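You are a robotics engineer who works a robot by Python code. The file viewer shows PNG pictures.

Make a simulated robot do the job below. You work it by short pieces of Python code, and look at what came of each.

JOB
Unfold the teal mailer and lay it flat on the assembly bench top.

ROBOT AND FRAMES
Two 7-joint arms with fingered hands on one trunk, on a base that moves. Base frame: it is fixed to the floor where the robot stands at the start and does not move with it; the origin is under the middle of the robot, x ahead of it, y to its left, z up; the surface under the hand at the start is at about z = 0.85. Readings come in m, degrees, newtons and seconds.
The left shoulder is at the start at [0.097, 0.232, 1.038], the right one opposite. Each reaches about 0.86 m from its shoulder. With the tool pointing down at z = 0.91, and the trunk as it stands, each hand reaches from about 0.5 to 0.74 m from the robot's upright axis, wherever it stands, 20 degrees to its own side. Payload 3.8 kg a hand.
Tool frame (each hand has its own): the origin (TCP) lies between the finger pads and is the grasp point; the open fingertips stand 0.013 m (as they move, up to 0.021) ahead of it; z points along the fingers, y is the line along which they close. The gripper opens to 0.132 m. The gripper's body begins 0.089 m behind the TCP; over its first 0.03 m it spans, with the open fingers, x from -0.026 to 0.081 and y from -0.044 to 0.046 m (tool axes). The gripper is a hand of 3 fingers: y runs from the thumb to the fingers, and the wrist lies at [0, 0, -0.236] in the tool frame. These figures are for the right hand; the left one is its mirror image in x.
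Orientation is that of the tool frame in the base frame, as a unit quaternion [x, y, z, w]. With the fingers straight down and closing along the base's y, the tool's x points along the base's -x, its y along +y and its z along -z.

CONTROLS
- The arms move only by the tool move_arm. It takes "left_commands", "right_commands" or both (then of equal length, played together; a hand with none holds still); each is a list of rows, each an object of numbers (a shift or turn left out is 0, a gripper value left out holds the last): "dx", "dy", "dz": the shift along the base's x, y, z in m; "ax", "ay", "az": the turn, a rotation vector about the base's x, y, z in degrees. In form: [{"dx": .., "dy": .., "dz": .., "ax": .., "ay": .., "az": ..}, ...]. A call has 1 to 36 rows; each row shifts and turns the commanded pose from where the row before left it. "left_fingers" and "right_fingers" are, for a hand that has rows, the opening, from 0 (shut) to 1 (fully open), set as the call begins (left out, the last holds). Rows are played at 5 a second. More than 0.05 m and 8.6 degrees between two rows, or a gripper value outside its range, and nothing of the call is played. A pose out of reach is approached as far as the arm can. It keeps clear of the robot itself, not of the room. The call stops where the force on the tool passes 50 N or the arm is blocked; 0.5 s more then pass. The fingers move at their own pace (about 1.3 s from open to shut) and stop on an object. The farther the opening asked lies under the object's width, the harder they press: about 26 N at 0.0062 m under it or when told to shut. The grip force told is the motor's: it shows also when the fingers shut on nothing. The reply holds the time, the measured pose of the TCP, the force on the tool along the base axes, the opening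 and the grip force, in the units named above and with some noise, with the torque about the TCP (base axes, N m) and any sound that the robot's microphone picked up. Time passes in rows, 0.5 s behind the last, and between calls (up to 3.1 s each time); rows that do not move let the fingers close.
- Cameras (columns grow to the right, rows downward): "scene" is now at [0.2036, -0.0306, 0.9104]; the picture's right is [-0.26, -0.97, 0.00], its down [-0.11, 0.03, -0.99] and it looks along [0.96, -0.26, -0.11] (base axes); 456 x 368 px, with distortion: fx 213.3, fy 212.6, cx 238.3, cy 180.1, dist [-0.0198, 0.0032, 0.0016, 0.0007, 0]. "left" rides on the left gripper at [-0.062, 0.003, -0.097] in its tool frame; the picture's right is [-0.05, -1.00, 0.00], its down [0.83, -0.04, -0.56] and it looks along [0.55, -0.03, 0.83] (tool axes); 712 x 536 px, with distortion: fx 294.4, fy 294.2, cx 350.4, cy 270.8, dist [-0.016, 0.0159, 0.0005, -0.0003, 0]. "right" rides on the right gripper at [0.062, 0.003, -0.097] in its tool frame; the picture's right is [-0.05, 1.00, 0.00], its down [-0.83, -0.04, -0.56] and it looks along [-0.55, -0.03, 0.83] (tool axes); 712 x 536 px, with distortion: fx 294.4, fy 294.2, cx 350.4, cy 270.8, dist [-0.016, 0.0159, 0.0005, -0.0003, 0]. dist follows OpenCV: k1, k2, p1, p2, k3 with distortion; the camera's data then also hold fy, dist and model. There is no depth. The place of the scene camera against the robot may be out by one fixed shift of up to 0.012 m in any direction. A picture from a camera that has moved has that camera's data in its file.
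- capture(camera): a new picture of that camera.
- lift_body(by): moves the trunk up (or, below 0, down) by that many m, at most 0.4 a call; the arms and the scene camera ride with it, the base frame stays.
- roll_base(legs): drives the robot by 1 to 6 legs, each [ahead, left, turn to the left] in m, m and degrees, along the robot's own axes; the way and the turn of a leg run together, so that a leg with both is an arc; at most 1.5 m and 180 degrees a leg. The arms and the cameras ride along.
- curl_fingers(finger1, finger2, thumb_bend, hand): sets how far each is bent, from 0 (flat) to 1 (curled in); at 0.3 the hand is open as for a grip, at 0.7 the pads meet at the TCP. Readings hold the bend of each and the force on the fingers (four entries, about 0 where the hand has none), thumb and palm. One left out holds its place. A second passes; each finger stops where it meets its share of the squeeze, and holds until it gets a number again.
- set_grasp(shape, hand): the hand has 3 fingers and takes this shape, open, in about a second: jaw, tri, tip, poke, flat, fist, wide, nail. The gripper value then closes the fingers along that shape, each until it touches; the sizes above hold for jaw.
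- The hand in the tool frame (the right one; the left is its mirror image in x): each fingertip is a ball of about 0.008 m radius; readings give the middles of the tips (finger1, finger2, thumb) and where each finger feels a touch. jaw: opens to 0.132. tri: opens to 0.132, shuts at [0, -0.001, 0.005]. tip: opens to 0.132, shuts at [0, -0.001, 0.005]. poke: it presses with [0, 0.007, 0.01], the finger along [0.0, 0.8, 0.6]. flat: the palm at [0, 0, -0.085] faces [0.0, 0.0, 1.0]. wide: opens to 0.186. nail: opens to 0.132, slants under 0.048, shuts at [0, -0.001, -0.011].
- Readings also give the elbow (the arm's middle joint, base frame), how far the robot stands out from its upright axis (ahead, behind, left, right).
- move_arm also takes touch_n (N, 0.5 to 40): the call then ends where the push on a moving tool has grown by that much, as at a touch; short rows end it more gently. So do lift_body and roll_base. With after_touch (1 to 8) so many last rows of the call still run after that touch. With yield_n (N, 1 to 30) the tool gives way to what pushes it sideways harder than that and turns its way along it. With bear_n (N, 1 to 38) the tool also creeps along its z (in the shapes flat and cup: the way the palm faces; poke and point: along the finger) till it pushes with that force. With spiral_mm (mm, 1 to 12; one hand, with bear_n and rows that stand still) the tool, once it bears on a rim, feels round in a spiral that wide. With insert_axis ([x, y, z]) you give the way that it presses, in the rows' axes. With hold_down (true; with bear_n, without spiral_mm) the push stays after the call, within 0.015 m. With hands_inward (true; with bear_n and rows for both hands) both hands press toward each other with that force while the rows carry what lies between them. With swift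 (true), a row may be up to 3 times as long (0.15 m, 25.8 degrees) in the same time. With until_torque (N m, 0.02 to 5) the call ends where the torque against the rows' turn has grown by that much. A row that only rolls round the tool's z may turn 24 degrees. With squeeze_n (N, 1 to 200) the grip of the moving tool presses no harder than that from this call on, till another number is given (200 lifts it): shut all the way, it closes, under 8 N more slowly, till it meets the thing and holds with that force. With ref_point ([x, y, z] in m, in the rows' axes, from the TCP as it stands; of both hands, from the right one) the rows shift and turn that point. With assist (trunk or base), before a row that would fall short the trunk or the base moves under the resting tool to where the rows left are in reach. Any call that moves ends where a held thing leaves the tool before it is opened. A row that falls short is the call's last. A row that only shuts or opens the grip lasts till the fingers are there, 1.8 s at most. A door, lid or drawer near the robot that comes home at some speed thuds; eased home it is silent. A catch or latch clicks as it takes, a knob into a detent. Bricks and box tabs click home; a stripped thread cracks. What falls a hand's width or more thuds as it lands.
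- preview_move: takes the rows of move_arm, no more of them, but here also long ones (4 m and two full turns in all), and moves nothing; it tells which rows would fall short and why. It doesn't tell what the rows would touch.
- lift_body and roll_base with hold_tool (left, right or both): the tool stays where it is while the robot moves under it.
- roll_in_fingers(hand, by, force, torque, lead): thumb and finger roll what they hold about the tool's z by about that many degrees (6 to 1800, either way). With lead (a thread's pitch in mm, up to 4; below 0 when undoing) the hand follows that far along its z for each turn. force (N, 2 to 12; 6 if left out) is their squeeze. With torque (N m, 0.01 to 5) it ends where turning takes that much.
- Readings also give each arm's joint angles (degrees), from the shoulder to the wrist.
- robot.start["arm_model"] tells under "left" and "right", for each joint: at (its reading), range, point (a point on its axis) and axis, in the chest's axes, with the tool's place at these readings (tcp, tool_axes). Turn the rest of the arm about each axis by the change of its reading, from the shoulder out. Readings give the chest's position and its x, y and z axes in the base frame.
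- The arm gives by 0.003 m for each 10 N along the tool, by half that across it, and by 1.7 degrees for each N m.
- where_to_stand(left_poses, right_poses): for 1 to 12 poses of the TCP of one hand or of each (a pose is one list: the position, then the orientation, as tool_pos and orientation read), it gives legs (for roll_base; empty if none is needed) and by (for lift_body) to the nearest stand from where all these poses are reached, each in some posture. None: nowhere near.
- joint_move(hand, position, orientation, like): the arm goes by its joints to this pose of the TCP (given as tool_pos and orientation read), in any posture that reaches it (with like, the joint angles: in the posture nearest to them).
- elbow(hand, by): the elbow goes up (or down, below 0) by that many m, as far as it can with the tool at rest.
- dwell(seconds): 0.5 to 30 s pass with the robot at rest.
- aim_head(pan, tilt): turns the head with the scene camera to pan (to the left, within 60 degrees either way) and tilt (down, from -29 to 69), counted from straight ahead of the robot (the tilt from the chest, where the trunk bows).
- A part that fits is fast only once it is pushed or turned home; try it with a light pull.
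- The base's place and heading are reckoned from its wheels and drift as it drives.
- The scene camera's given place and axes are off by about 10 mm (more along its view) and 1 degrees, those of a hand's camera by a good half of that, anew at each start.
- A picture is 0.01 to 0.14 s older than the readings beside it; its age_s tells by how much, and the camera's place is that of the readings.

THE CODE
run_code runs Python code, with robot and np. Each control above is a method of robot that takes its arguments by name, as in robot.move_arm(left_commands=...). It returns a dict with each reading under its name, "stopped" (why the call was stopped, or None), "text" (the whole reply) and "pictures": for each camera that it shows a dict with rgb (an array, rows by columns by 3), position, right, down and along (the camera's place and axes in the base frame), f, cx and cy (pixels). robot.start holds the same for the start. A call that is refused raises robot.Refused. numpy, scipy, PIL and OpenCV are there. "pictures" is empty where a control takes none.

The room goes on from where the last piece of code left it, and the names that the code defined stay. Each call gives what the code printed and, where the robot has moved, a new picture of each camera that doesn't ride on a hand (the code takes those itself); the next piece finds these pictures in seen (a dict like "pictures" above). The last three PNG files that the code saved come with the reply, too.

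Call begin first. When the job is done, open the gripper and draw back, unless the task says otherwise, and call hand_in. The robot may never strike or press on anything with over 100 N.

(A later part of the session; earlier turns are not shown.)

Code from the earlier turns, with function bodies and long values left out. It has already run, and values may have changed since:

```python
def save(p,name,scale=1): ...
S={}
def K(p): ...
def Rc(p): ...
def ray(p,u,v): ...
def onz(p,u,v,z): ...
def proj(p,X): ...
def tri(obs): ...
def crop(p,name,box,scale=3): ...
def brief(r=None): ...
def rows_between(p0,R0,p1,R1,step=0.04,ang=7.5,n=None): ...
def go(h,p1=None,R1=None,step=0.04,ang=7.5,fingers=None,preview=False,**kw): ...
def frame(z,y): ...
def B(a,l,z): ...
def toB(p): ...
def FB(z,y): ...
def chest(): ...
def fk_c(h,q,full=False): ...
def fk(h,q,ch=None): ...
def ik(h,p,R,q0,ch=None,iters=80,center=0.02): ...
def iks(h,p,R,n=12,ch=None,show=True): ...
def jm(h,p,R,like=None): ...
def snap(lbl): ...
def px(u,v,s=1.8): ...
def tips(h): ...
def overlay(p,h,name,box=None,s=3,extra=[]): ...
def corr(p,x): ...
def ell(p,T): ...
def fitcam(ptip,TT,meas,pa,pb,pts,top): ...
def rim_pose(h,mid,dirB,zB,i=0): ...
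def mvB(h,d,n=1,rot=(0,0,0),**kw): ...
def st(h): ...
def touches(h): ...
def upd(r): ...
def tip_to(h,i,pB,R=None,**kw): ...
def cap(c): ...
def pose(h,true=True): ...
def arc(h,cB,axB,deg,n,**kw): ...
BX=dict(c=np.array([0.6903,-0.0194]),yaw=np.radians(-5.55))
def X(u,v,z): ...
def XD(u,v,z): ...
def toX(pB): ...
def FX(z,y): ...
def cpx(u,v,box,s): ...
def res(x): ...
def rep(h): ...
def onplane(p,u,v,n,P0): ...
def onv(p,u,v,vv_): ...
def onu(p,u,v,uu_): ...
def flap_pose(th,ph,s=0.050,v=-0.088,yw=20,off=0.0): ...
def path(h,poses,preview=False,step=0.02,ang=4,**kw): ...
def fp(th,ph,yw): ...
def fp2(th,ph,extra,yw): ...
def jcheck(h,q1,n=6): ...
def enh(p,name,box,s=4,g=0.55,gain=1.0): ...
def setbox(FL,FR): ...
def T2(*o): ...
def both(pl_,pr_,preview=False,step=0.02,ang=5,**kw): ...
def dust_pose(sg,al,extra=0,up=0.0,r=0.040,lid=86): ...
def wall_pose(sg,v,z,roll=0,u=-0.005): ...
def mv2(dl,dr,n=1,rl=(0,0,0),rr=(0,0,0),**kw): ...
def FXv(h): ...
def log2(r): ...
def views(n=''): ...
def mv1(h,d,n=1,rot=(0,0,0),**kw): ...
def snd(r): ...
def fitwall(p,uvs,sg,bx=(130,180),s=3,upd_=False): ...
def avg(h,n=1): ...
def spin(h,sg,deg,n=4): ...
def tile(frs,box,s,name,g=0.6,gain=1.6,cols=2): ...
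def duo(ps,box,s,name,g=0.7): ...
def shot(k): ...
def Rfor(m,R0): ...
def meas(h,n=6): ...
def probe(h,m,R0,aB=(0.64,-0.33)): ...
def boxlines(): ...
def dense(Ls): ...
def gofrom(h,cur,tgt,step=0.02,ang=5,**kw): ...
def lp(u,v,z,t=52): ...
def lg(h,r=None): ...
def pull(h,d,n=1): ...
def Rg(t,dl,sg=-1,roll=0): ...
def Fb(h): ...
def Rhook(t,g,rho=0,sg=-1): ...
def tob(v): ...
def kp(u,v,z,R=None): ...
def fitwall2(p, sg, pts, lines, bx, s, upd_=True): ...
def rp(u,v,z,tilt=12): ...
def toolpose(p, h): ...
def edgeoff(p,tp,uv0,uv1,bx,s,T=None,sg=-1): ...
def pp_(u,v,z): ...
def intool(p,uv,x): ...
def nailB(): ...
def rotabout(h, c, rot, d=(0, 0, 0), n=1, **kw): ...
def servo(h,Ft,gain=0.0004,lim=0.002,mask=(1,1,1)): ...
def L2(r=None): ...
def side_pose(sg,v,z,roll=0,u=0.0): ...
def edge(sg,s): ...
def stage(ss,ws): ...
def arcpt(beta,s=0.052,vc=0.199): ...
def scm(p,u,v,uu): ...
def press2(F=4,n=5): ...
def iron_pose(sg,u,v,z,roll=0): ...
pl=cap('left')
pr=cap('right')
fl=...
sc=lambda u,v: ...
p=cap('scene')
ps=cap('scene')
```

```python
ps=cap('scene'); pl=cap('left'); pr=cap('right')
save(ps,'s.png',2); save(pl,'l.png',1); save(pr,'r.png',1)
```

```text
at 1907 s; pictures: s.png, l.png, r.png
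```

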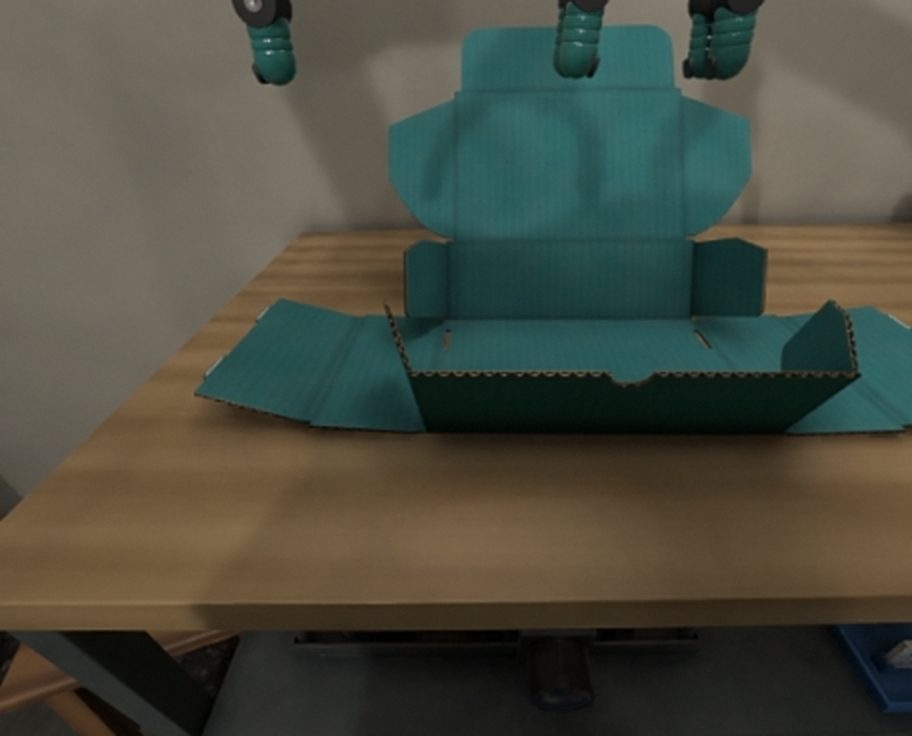

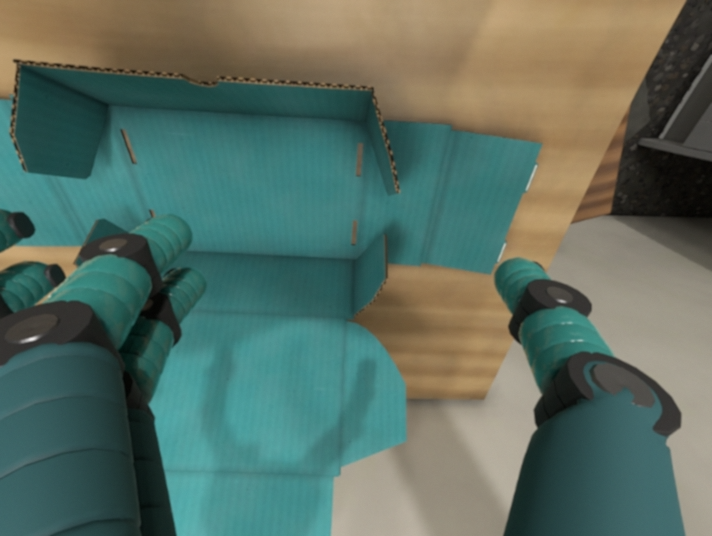

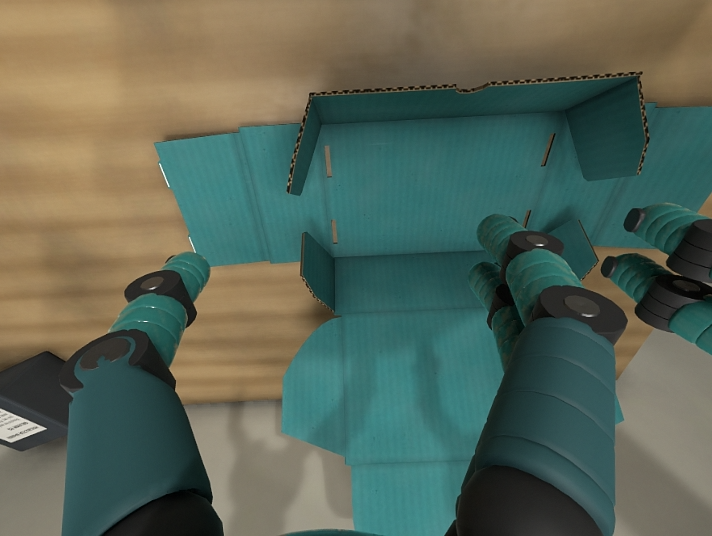

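```python
r=upd(robot.roll_base(legs=[[-0.09,0.05,0]]));print(r['text'][:1500])
ps=cap('scene'); pl=cap('left'); pr=cap('right')
save(ps,'s.png',2); save(pl,'l.png',1.8); save(pr,'r.png',1.8)
print(toB(ps['position']),toB(pose('left')[0]),toB(pose('right')[0]))
```

```text
clock: 1908.4
left_tool_pos: [0.5827, -0.0845, 1.0576]
left_orientation: [0.991, -0.134, 0.0, 0.0]
left_wrist_force: [0.8, -0.7, 0.0]
left_moment: [0.02, 0.03, -0.03]
left_grip_width: 0.1165
left_grip_force: 0.1
left_shape: jaw
left_bend: [0.35, 0.35, 0.35]
left_finger forces: [0.0, 0.0, 0.1, 0.0, 0.1, 0.1]
left_fingertips: [[-0.012, 0.066, 0.0057], [0.0118, 0.0669, 0.0048], [-0.0005, -0.0681, 0.0036]]
left_joint angles: [117.4, 40.4, -89.1, 91.1, -66.8, 81.8, 161.2]
left_elbow: [0.5372, 0.2093, 1.3228]
right_tool_pos: [0.5319, -0.2727, 1.0544]
right_orientation: [0.136, 0.991, 0.002, -0.002]
right_wrist_force: [-0.2, -0.4, -0.2]
right_moment: [0.04, 0.02, 0.02]
right_grip_width: 0.1161
right_grip_force: 0.2
right_shape: jaw
right_bend: [0.35, 0.35, 0.35]
right_finger forces: [0.0, 0.0, 0.1, 0.0, 0.1, 0.1]
right_fingertips: [[0.0117, 0.065, 0.0063], [-0.0113, 0.0661, 0.0056], [-0.0009, -0.0663, 0.0034]]
right_joint angles: [89.8, 61.1, -58.3, 104.1, -81.3, 101.3, 154.5]
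right_elbow: [0.3191, -0.4751, 1.2288]
trunk travel left (down, up): [-0.476, 0.006]
robot x, y, heading: [0.1501, 0.0142, -14.8]
stands out: [0.493, 0.28, 0.354, 0.497]
chest position: [0.1385, 0.017, 1.1784]
chest axes: [[0.9557, -0.2535, -0.1497], [0.2564, 0.9666, 0.0002], [0.1447, -0.0386, 0.9887]]
head pan, tilt: [0.0, 35.1]
[0.3541 0.0419 1.0503] [0.5845 0.0651 1.0576] [ 0.5821 -0.1297  1.057 ]
at 1908 s; pictures: scene, s.png, l.png, r.png
```

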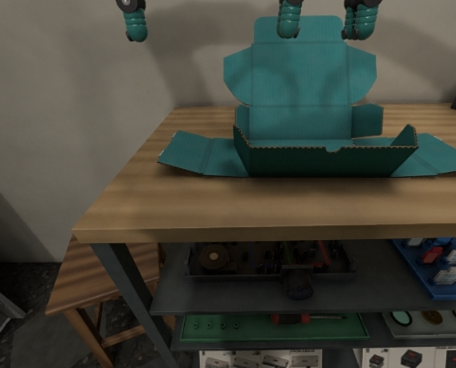

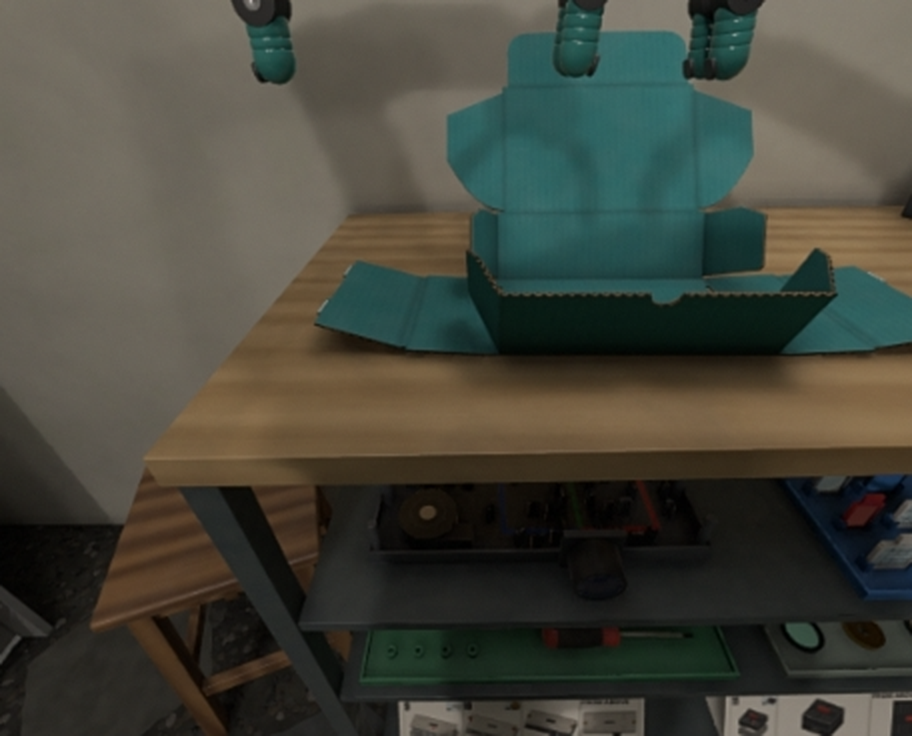

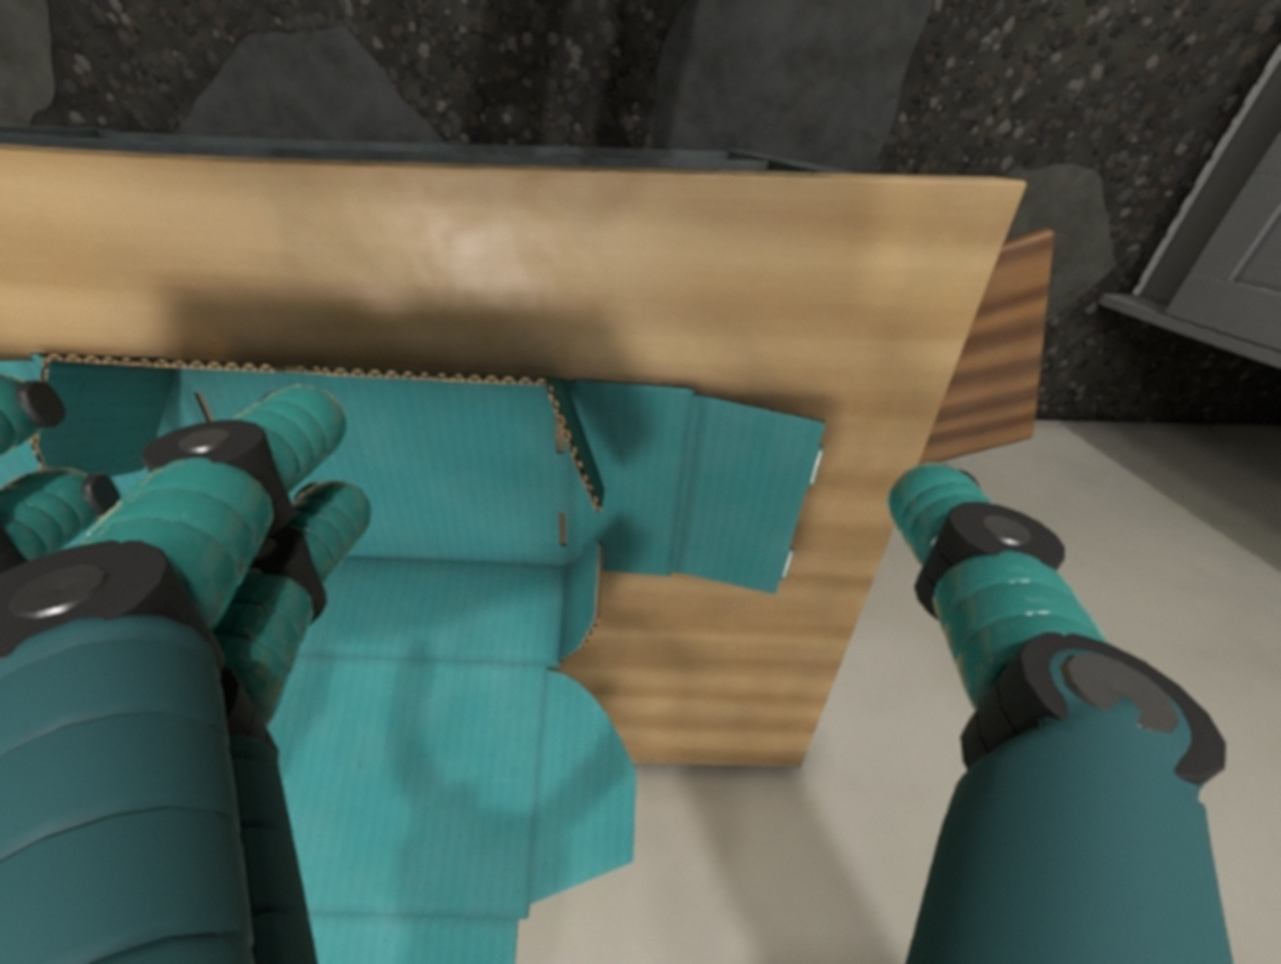

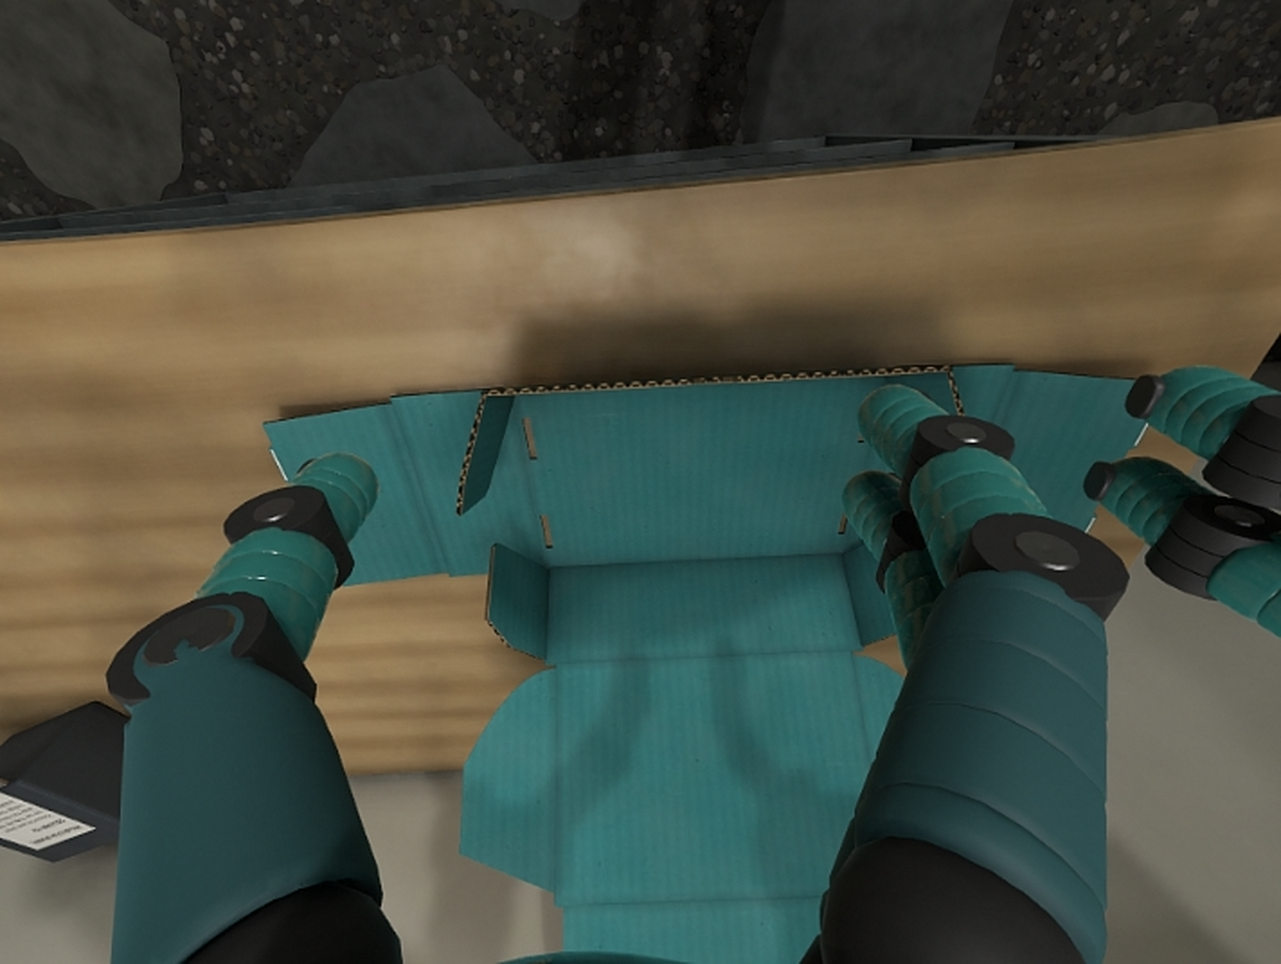

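```python
def oz(p,u,v,z=0.8525,s=1.8): return np.round(toB(onz(p,*px(u,v,s),z)),4)
print('L cam: corner',oz(pl,1025,182,.85),'front',oz(pl,10,147,.85),oz(pl,500,163,.85),'backleft',oz(pl,802,765,.85),'back',oz(pl,650,764,.85))
print('R cam: front',oz(pr,10,240,.85),oz(pr,640,190,.85),oz(pr,1270,120,.85),'back',oz(pr,400,772,.85))
print('floor corners R cam',oz(pr,549,567),oz(pr,843,553),'L cam',oz(pl,566,565))
print('expected',X(.074,-.1135,0),X(.074,.1135,0))
print('side walls front corners',oz(pr,392,397,.857),oz(pr,1012,365,.857),oz(pl,692,389,.857), X(-.0755,-.19,0),X(-.0755,.19,0))
print('scene corner',oz(ps,146,460,.85,2),oz(ps,900,450,.85,2),oz(ps,348,215,.85,2))
```

```text
L cam: corner [0.534  0.2561 0.85  ] front [ 0.537  -0.2302  0.85  ] [0.5336 0.0004 0.85  ] backleft [1.0616 0.2579 0.85  ] back [1.0673 0.0995 0.85  ]
R cam: front [ 0.5441 -0.4588  0.85  ] [ 0.5382 -0.1201  0.85  ] [0.5301 0.1781 0.85  ] back [ 1.0958 -0.419   0.85  ]
floor corners R cam [ 0.7931 -0.2045  0.8525] [0.7911 0.0234 0.8525] L cam [0.7902 0.0228 0.8525]
expected [ 0.7894 -0.2014  0.    ] [0.7919 0.0256 0.    ]
side walls front corners [ 0.6417 -0.2806  0.857 ] [0.6422 0.0979 0.857 ] [0.6445 0.1032 0.857 ] [ 0.6391 -0.2762  0.    ] [0.6433 0.1038 0.    ]
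scene corner [0.5337 0.254  0.85  ] [ 0.5377 -0.218   0.85  ] [1.057  0.2591 0.85  ]
at 1908 s; pictures: none, as the robot has not moved
```

```python
BX.update(c=np.array([0.717,-0.090]),yaw=np.radians(0.0))
pL,RL=pose('left')
go('left',B(0.56,0.33,1.06),RL,preview=True)
go('left',B(0.56,0.33,1.06),RL)
r=upd(robot.set_grasp(shape='wide',hand='right'));print(S['right_fingertips'],S['right_grip_width'])
RD=FX([0,0,-1],[0,1,0])
go('right',B(*X(-0.015,0,0.97)),RD,preview=True)
```

```text
every row is in reach
left fingertips at the last pose, as now bent (base frame): [[0.597, 0.118, 1.054], [0.62, 0.111, 1.055], [0.644, 0.244, 1.056]]
left stop None pos [0.6217 0.178  1.0584] err [-0.0037  0.0009 -0.0016] aerr 0.2 F [-0.6, -0.5, -0.3] w 0.1166 0.1
[[0.0114, 0.1021, -0.0124], [-0.0115, 0.1002, -0.0119], [0.0, -0.1015, -0.0152]] 0.1843
every row is in reach
right fingertips at the last pose, as now bent (base frame): [[0.672, -0.163, 0.981], [0.694, -0.171, 0.981], [0.632, -0.363, 0.985]]
at 1911 s; pictures: scene
```

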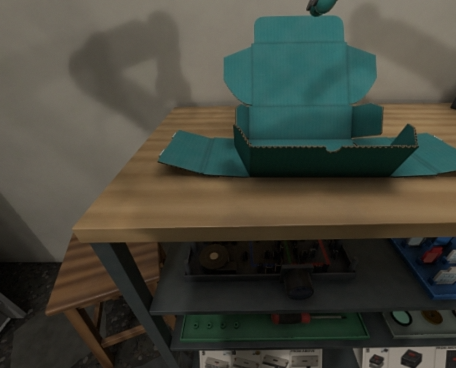

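```python
go('right',B(*X(-0.010,0,1.03)),RD)
go('right',B(*X(-0.010,0,0.875)),RD,step=0.02)
pr=cap('right');save(pr,'r.png',1.5)
r=go('right',B(*X(-0.010,0,0.842)),RD,step=0.003,touch_n=3);rep('right');lg('right',r)
```

```text
right stop None pos [ 0.6596 -0.2685  1.0295] err [-0.0014 -0.002  -0.0005] aerr 0.2 F [1.6, -0.1, 0.6] w 0.185 0.0
right stop None pos [ 0.6622 -0.2645  0.8758] err [0.0011 0.0019 0.0008] aerr 0.5 F [0.8, -0.7, 0.1] w 0.185 0.0
right stop stopped in row 12 (right hand): the force on the tool changed by as much as was asked; the commanded pose now lies on the row's line, as far along as the tool got pos [ 0.661  -0.2653  0.8472] err [-0.      0.0012  0.0052] aerr 0.6 F [0.7, 0.6, 2.1] w 0.1858 0.1
  tips [[-0.0233, 0.1019, 0.8614], [0.0013, 0.1031, 0.8611], [-0.0102, -0.1012, 0.862]] touch [[-0.0226, 0.103, 0.8537], [0.0015, 0.1036, 0.8547], [-0.0103, -0.1008, 0.8531]]
r F [ 0.1  0.  -0.1] ff [0.5, 0.9, 0.0, 0.0, 0.4, 0.1] w 0.1858 tc-T(box mm) [[0.7, 1.2, -7.8], [0.2, 0.5, -6.4], [-0.1, 0.4, -8.9]] stopped in row 12 (right hand): the force on the tool changed by as much as was asked; the commanded pose now lies on the row's line, as far along as the tool got []
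at 1918 s; pictures: scene, r.png
```

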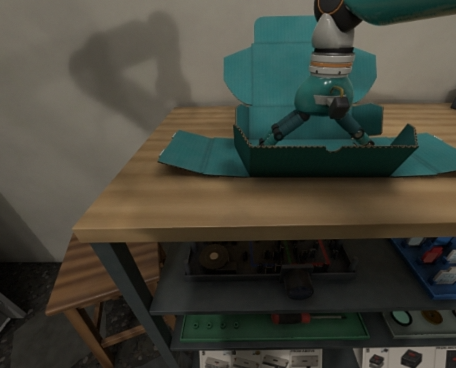

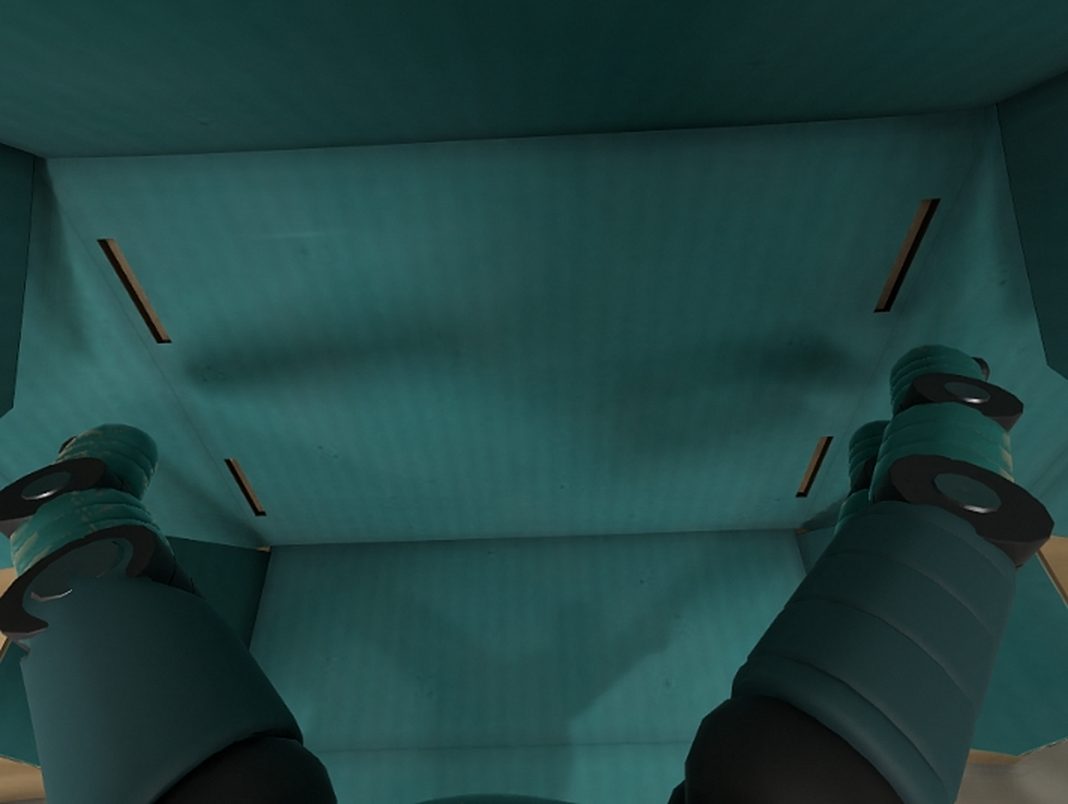

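```python
def press1(h,F=4,n=6):
    for k in range(n):
        if FXv(h)[2]>=F:break
        mv1(h,(0,0,-0.001))
    lg(h)
press1('right',4)
p0=cap('right')
r=mv1('right',(-0.02,0.025,0),n=6);lg('right',r);rep('right')
p1=cap('right');tile([p0,p1],(0,0,712,536),1,'t.png',gain=1.3)
```

```text
r F [-0.9 -1.   5.2] ff [2.0, 1.8, 0.1, 0.0, 2.3, 0.0] w 0.1859 tc-T(box mm) [[0.9, 1.1, -7.0], [-0.1, 0.7, -6.3], [0.8, 0.3, -6.8]]  
r F [ 1.2 -0.8  4.4] ff [2.4, 0.0, 0.0, 0.1, 1.5, 0.0] w 0.1862 tc-T(box mm) [[0.4, 0.2, -6.1], None, [1.2, -0.2, -8.2]]  []
  tips [[-0.0423, 0.1267, 0.8599], [-0.018, 0.1312, 0.8624], [-0.0297, -0.0764, 0.8611]] touch [[-0.0419, 0.1269, 0.8538], None, [-0.0285, -0.0767, 0.8529]]
at 1923 s; pictures: scene, t.png
```

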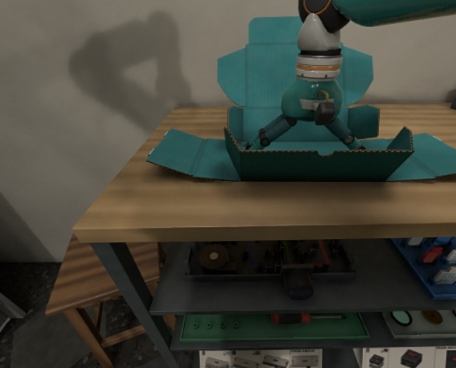

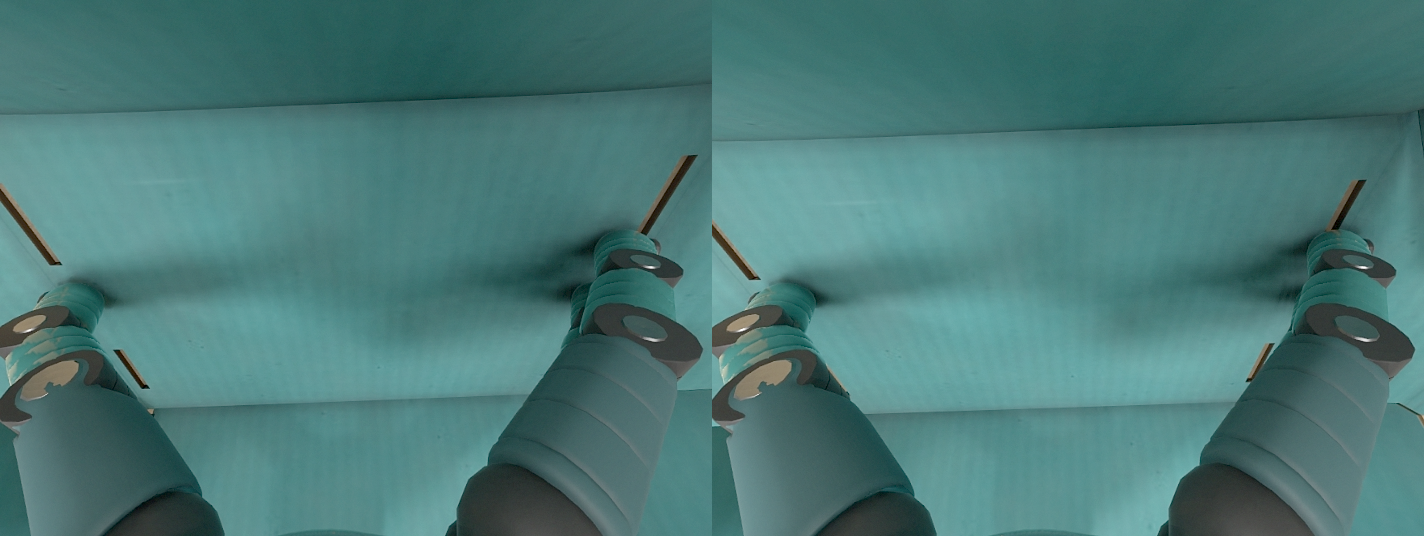

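```python
press1('right',10)
p0=cap('right')
r=mv1('right',(-0.02,0.025,0),n=10);lg('right',r);rep('right')
p1=cap('right');tile([p0,p1],(0,0,712,536),1,'t.png',gain=1.3)
```

```text
r F [ 0.6 -1.7 11. ] ff [3.7, 3.3, 0.1, 0.0, 4.8, 0.0] w 0.1862 tc-T(box mm) [[1.4, 2.5, -6.8], [-0.4, -0.7, -6.4], [-0.5, -0.2, -7.0]]  
r F [ 2.7 -2.4  9.4] ff [5.4, 0.9, 0.1, 0.0, 3.8, 0.1] w 0.1854 tc-T(box mm) [[-0.6, 0.2, -5.9], [-0.6, 0.3, -6.8], [0.2, 0.8, -6.5]]  []
  tips [[-0.06, 0.1506, 0.8594], [-0.0361, 0.1534, 0.8598], [-0.0489, -0.0532, 0.8603]] touch [[-0.0606, 0.1507, 0.8535], [-0.0367, 0.1537, 0.853], [-0.0486, -0.0524, 0.8539]]
at 1928 s; pictures: scene, t.png
```

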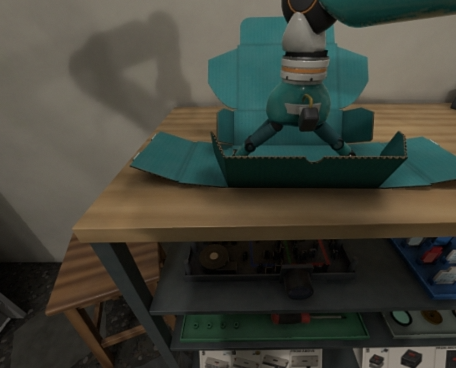

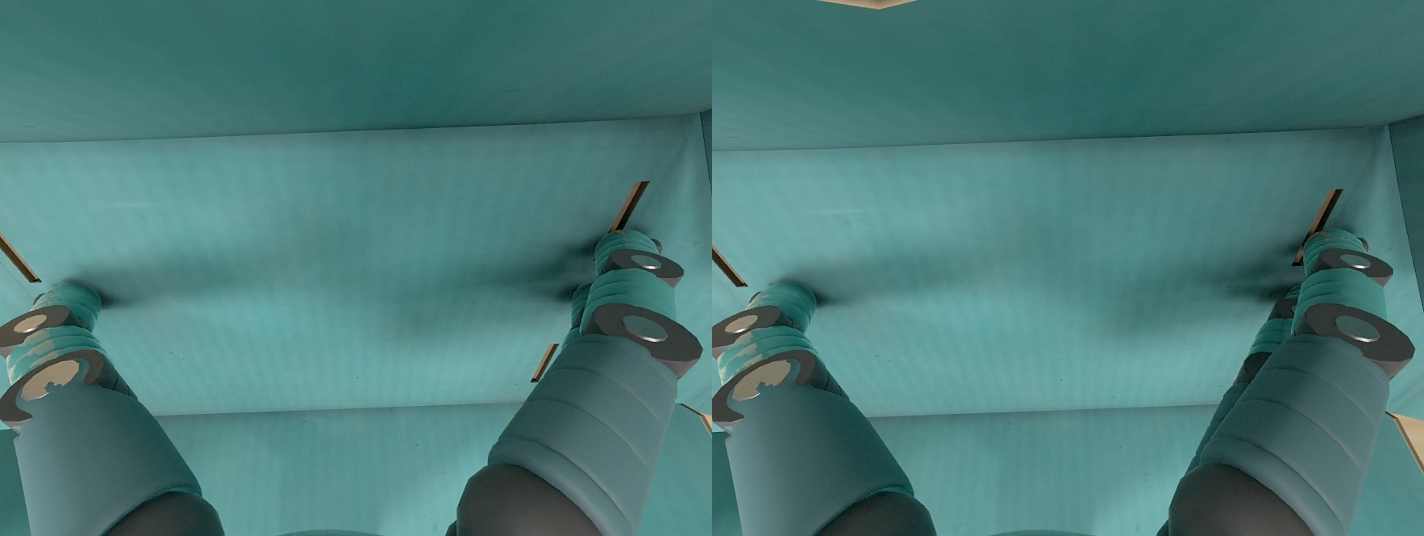

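```python
def fit(pts):
    # pts: list of ((u,v) box coords, B point)
    A=np.array([p[0] for p in pts],float);Q=np.array([p[1][:2] for p in pts],float)
    a=A-A.mean(0);q=Q-Q.mean(0);yaw=np.arctan2((a[:,0]*q[:,1]-a[:,1]*q[:,0]).sum(),(a*q).sum())
    Rm=np.array([[np.cos(yaw),-np.sin(yaw)],[np.sin(yaw),np.cos(yaw)]]);c=Q.mean(0)-Rm@A.mean(0)
    BX.update(c=c,yaw=yaw);print('box',np.round(c,4),'yaw %.1f'%np.degrees(yaw),'res mm',np.round(1000*(Q-A@Rm.T-c),1).tolist())
mv1('right',(0.015,-0.012,0.05),n=4)
pr=cap('right');save(pr,'r.png',1.8)
```

```text
at 1930 s; pictures: scene, r.png
```

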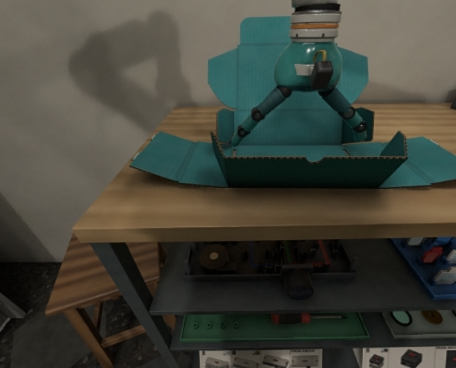

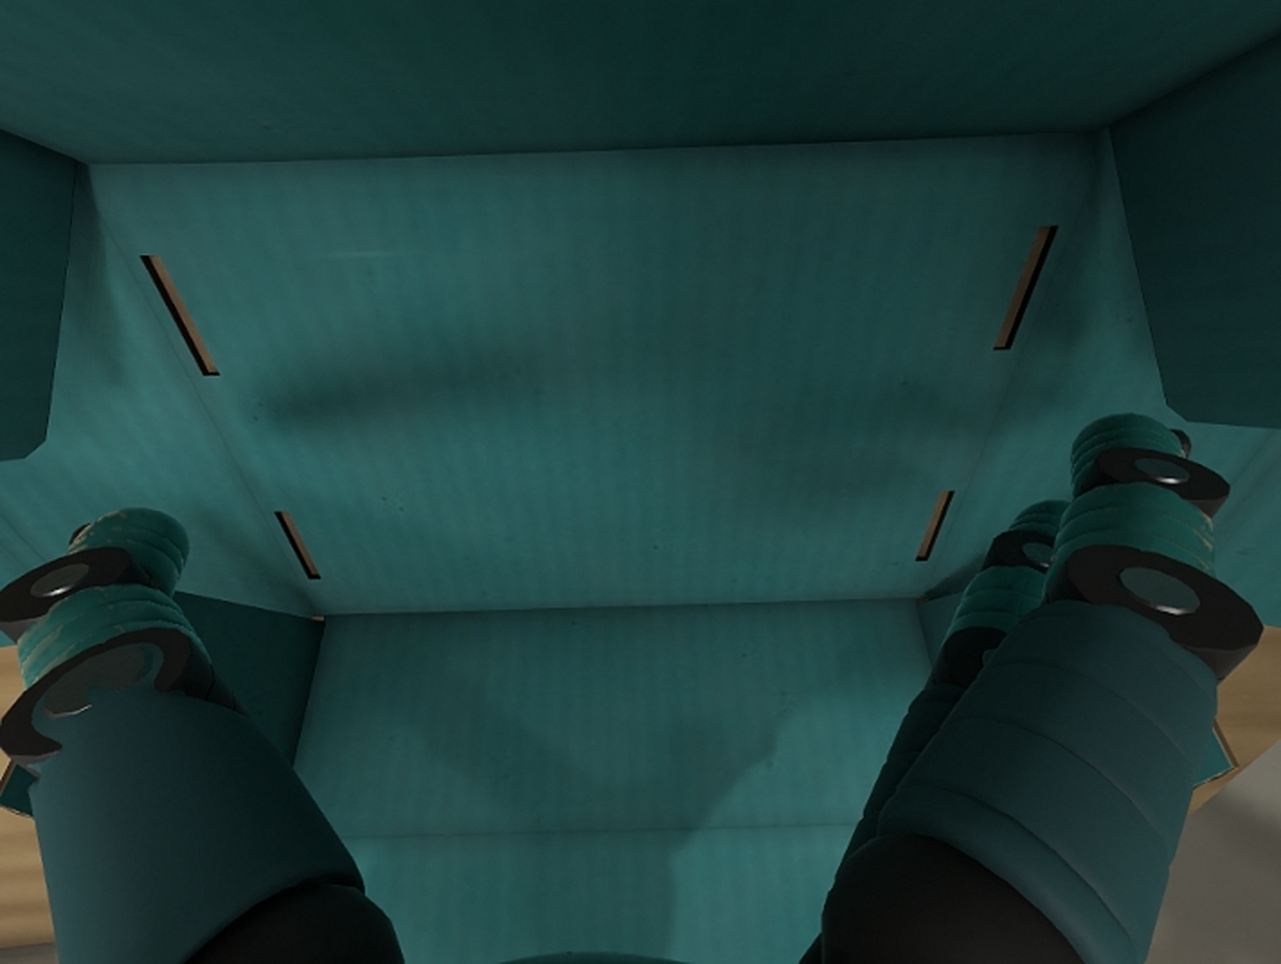

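```python
fit([((-.074,-.1135),oz(pr,88,165)),((-.074,.1135),oz(pr,1100,130)),((.074,-.1135),oz(pr,322,616)),((.074,.1135),oz(pr,920,598))])
for q in [(150,256),(211,375),(281,512),(314,578),(1048,226),(1002,349),(948,491),(922,560)]: print(np.round(toX(oz(pr,*q)),4))
print(S['right_fingertips'],S['right_bend'])
def slide(h,d,F=10,off=(0,0),R=None,zc=0.8475,lift=0.03,rot=0,n=None):
    R=R or FX([0,0,-1],[0,1,0] if h=='right' else [0,-1,0])
    go(h,B(*X(off[0],off[1],zc+0.012)),R,step=0.02)
    go(h,B(*X(off[0],off[1],zc-0.001)),R,step=0.004)
    press1(h,F,8)
    n=n or int(max(np.linalg.norm(d)/0.003,abs(rot)/1.2))+1
    while n>0:
        k=min(n,34) if n<=34 else 30
        break
    m=int(np.ceil(n/34))
    for i in range(m):
        r=mv1(h,(d[0]/m,d[1]/m,0),n=int(np.ceil(n/m)),rot=(0,0,rot/m));lg(h,r)
        if r['stopped']:break
    mv1(h,(0,0,lift),n=3)
slide('right',(-0.045,0.065),off=(0.005,-0.008),lift=0.05)
pr=cap('right');save(pr,'r.png',1.8)
```

```text
box [ 0.6905 -0.0556] yaw -0.5 res mm [[-1.8, -0.7], [-0.4, 1.8], [2.4, -3.9], [-0.3, 2.8]]
[-0.0565 -0.1114  0.8525]
[-0.0247 -0.1119  0.8525]
[ 0.0248 -0.1123  0.8525]
[ 0.0559 -0.1127  0.8525]
[-0.0555  0.1122  0.8525]
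[-0.0247  0.1123  0.8525]
[0.0235 0.1118 0.8525]
[0.054  0.1117 0.8525]
[[0.0122, 0.1019, -0.0125], [-0.0122, 0.1003, -0.0097], [0.0001, -0.1026, -0.0154]] [0.02, 0.02, 0.0]
right stop None pos [ 0.6575 -0.2395  0.859 ] err [ 0.001  -0.0014 -0.0005] aerr 0.3 F [0.4, 0.2, 0.4] w 0.1859 0.0
right stop None pos [ 0.6568 -0.2382  0.8466] err [ 0.0003 -0.0002  0.0001] aerr 0.4 F [-0.1, -2.5, 4.5] w 0.1859 0.0
r F [ 0.6  0.8 11. ] ff [0.1, 4.7, 0.1, 0.0, 5.8, 0.0] w 0.186 tc-T(box mm) [None, [-0.6, 0.6, -4.9], [-0.1, 0.7, -7.3]]  
r F [ 3.  -3.5 12.2] ff [1.5, 4.4, 0.0, 0.0, 5.6, 0.0] w 0.1861 tc-T(box mm) [[-0.2, -0.3, -6.1], [-0.9, 0.0, -6.1], [-0.5, 0.9, -7.5]]  []
at 1947 s; pictures: scene, r.png
```

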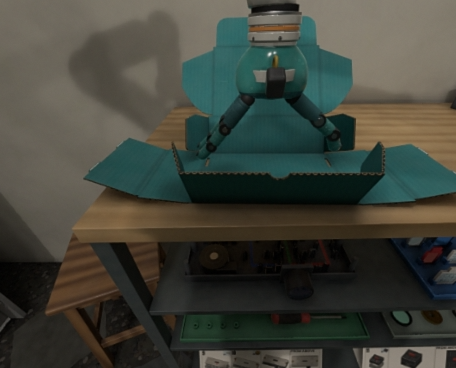

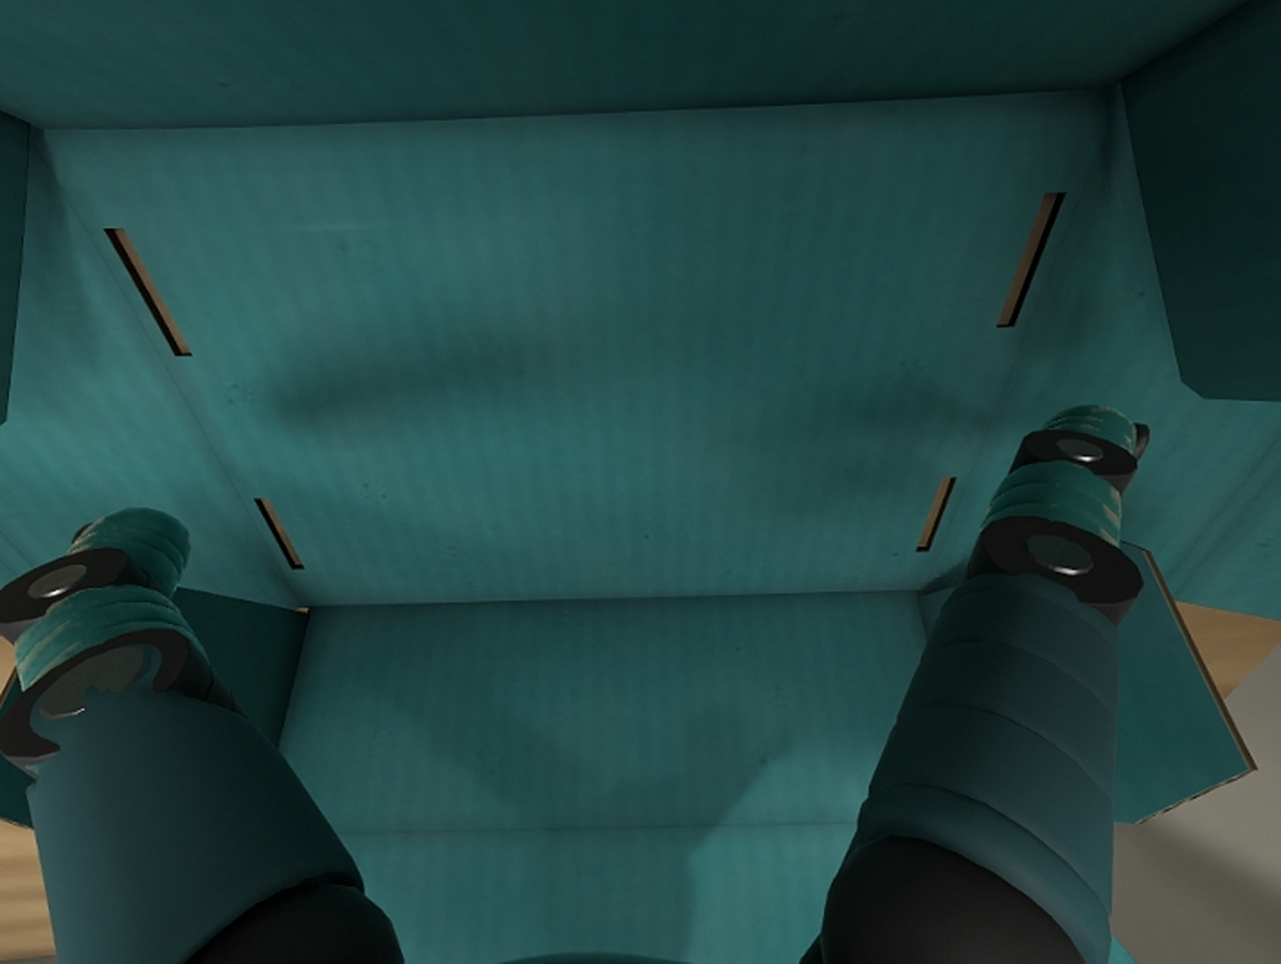

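```python
SL={'FR':[(-.056,-.112),(-.0245,-.112)],'BR':[(.0245,-.112),(.055,-.112)],'FL':[(-.056,.112),(-.0245,.112)],'BL':[(.0245,.112),(.055,.112)]}
def fits(p,d,s=1.8): fit([(SL[k][i],oz(p,*q[i],s=s)) for k,q in d.items() for i in (0,1) if q[i]])
fits(pr,{'FR':[(114,229),(183,355)],'BR':[(261,499),(297,568)],'FL':[(1055,193),(1005,326)],'BL':[(949,478),(923,551)]})
print(S['right_fingertips'],S['right_bend'])
d=toX(np.array([0.607,0.069,0]))[:2];print(d)
upd(robot.set_grasp(shape='wide',hand='right'));print(S['right_fingertips'],S['right_bend'])
slide('right',d*1.08,off=(0.005,-0.008),lift=0.05)
pr=cap('right');save(pr,'r.png',1.8);pl=cap('left');save(pl,'l.png',1.8)
```

```text
box [ 0.6535 -0.008 ] yaw -0.6 res mm [[-0.5, 0.0], [-0.4, -0.2], [0.2, -0.3], [0.9, -0.8], [0.6, 0.7], [-0.1, 0.5], [-0.6, 0.1], [-0.4, 0.1]]
[[0.012, 0.0981, -0.0075], [-0.0123, 0.1013, -0.0106], [-0.0003, -0.1024, -0.0165]] [0.04, 0.02, 0.0]
[-0.0473  0.0765]
[[0.012, 0.0981, -0.0075], [-0.0118, 0.0999, -0.0095], [-0.0003, -0.1024, -0.0165]] [0.04, 0.02, 0.0]
right stop None pos [ 0.6357 -0.1813  0.8603] err [0.0029 0.0013 0.0008] aerr 0.4 F [-0.5, 0.1, -0.1] w 0.186 0.0
right stop None pos [ 0.6302 -0.1816  0.8471] err [-0.0026  0.0011  0.0006] aerr 1.0 F [-0.2, -2.3, 4.2] w 0.1861 0.0
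r F [ 0.2  2.3 11.2] ff [3.2, 2.4, 0.0, 0.0, 6.2, 0.1] w 0.1861 tc-T(box mm) [[0.1, 0.4, -6.0], [-1.1, -0.6, -6.6], [-0.5, -0.0, -6.5]]  
r F [ 1.9 -2.6 11. ] ff [5.3, 0.0, 0.0, 0.0, 6.1, 0.0] w 0.1861 tc-T(box mm) [[-0.5, 0.3, -5.6], None, [0.0, -0.8, -6.8]]  []
at 1966 s; pictures: scene, r.png, l.png
```

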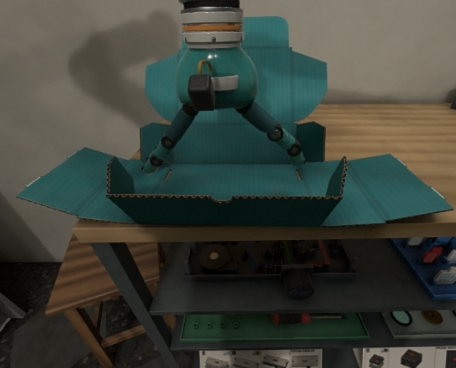

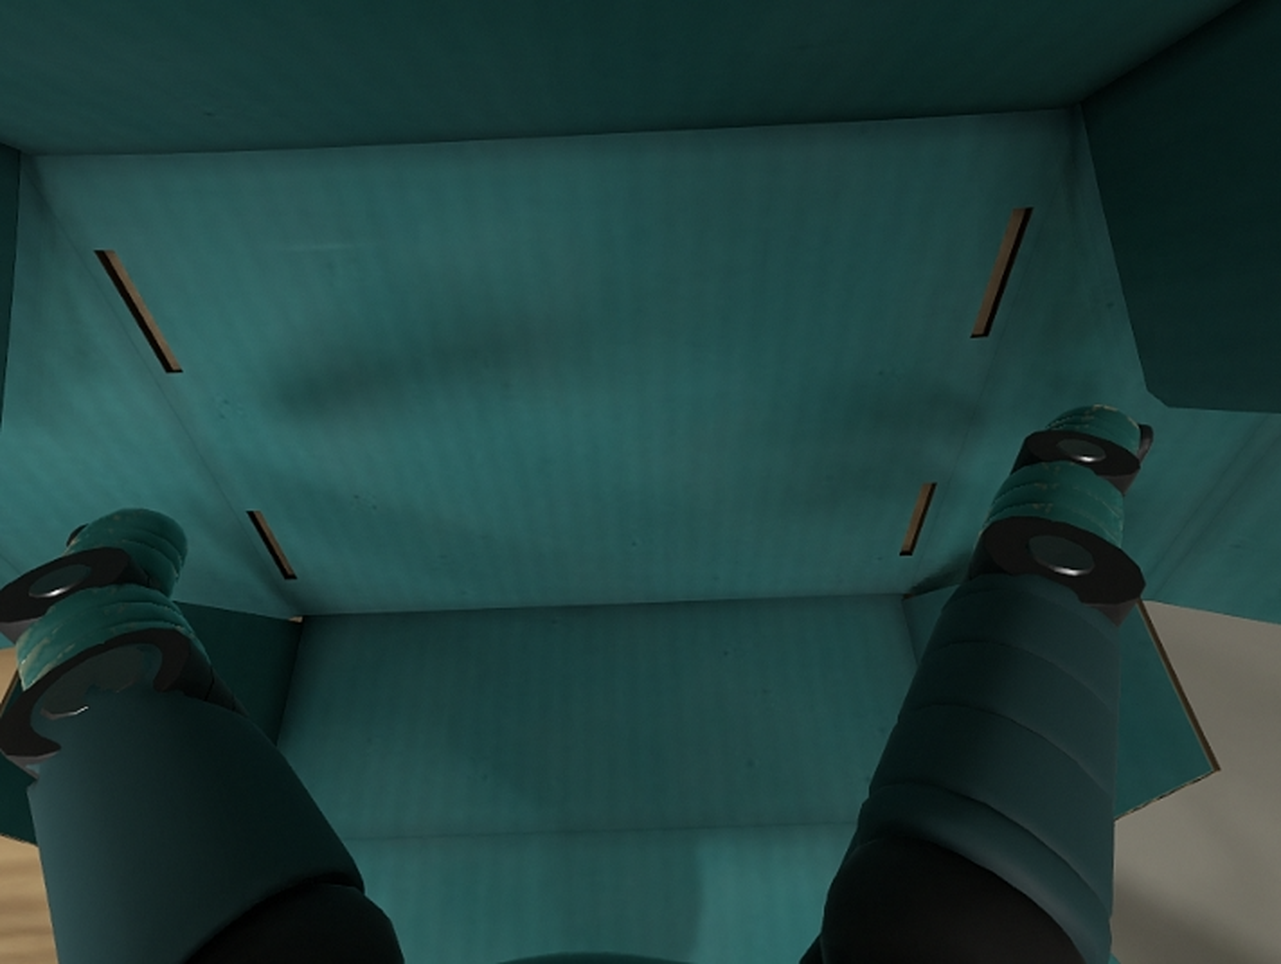

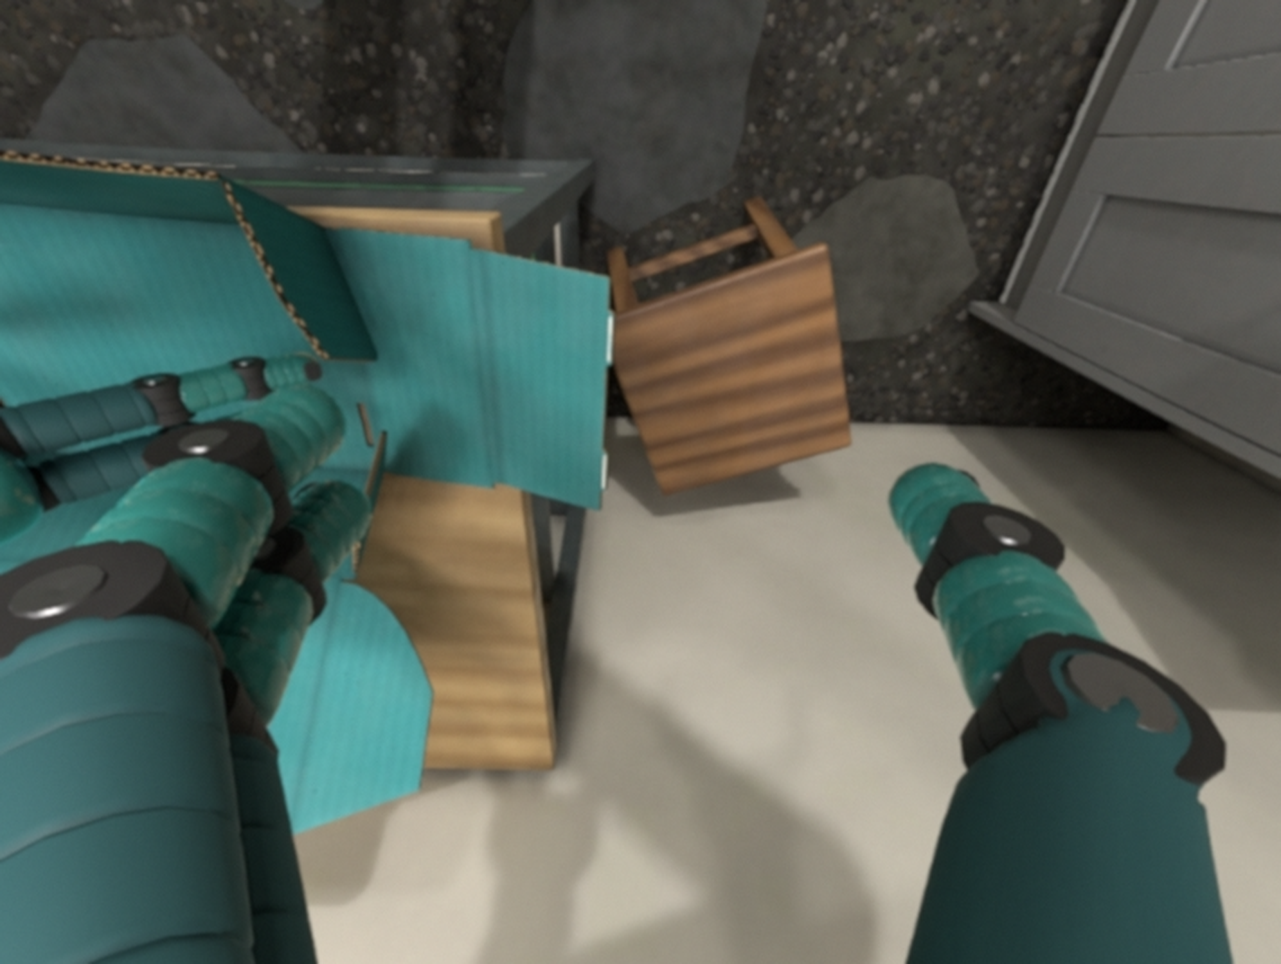

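```python
fits(pr,{'FR':[(104,251),(173,372)],'BR':[(253,511),(291,578)],'FL':[(1023,209),(980,336)],'BL':[(928,484),(906,554)]})
print('edge corner',oz(pl,497,212,.85),'edge',oz(pl,524,490,.85),oz(pl,330,207,.85),'wall corner',oz(pl,468,240,.857),oz(pl,494,487,.857),X(-.0755,.19,0),X(.0755,.19,0))
d=toX(np.array([0.608,0.068,0]))[:2];print(d)
slide('right',d*1.2,off=(0.005,-0.004),lift=0.05,rot=-np.degrees(BX['yaw'])*0.8)
pr=cap('right');save(pr,'r.png',1.8);pl=cap('left');save(pl,'l.png',1.8)
```

```text
box [0.613  0.0547] yaw -0.7 res mm [[0.0, 1.1], [-0.1, 0.5], [0.0, 0.6], [0.5, 0.5], [1.3, -0.1], [0.2, -0.3], [-0.6, -1.3], [-1.3, -1.0]]
edge corner [0.5278 0.2603 0.85  ] edge [0.6989 0.2598 0.85  ] [0.528  0.1756 0.85  ] wall corner [0.5402 0.2457 0.857 ] [0.6924 0.2415 0.857 ] [0.5398 0.2456 0.    ] [0.6908 0.2438 0.    ]
[-0.0052  0.0132]
right stop None pos [ 0.6084 -0.1081  0.8586] err [-0.0022 -0.0003 -0.0009] aerr 0.4 F [-0.7, -0.5, -0.4] w 0.1861 0.0
right stop None pos [ 0.6103 -0.1095  0.8477] err [-0.0002 -0.0017  0.0012] aerr 0.6 F [-0.7, -1.5, 2.5] w 0.1861 0.1
r F [-0.5  1.8  9.8] ff [5.3, 0.8, 0.0, 0.0, 4.1, 0.0] w 0.186 tc-T(box mm) [[0.7, 0.3, -6.9], [-0.7, 0.4, -7.3], [0.0, -0.4, -8.8]]  
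r F [ 2.1 -3.8 13.6] ff [0.0, 7.3, 0.1, 0.0, 5.1, 0.1] w 0.1859 tc-T(box mm) [None, [-0.0, -0.8, -4.7], [0.4, 0.3, -6.8]]  []
at 1980 s; pictures: scene, r.png, l.png
```

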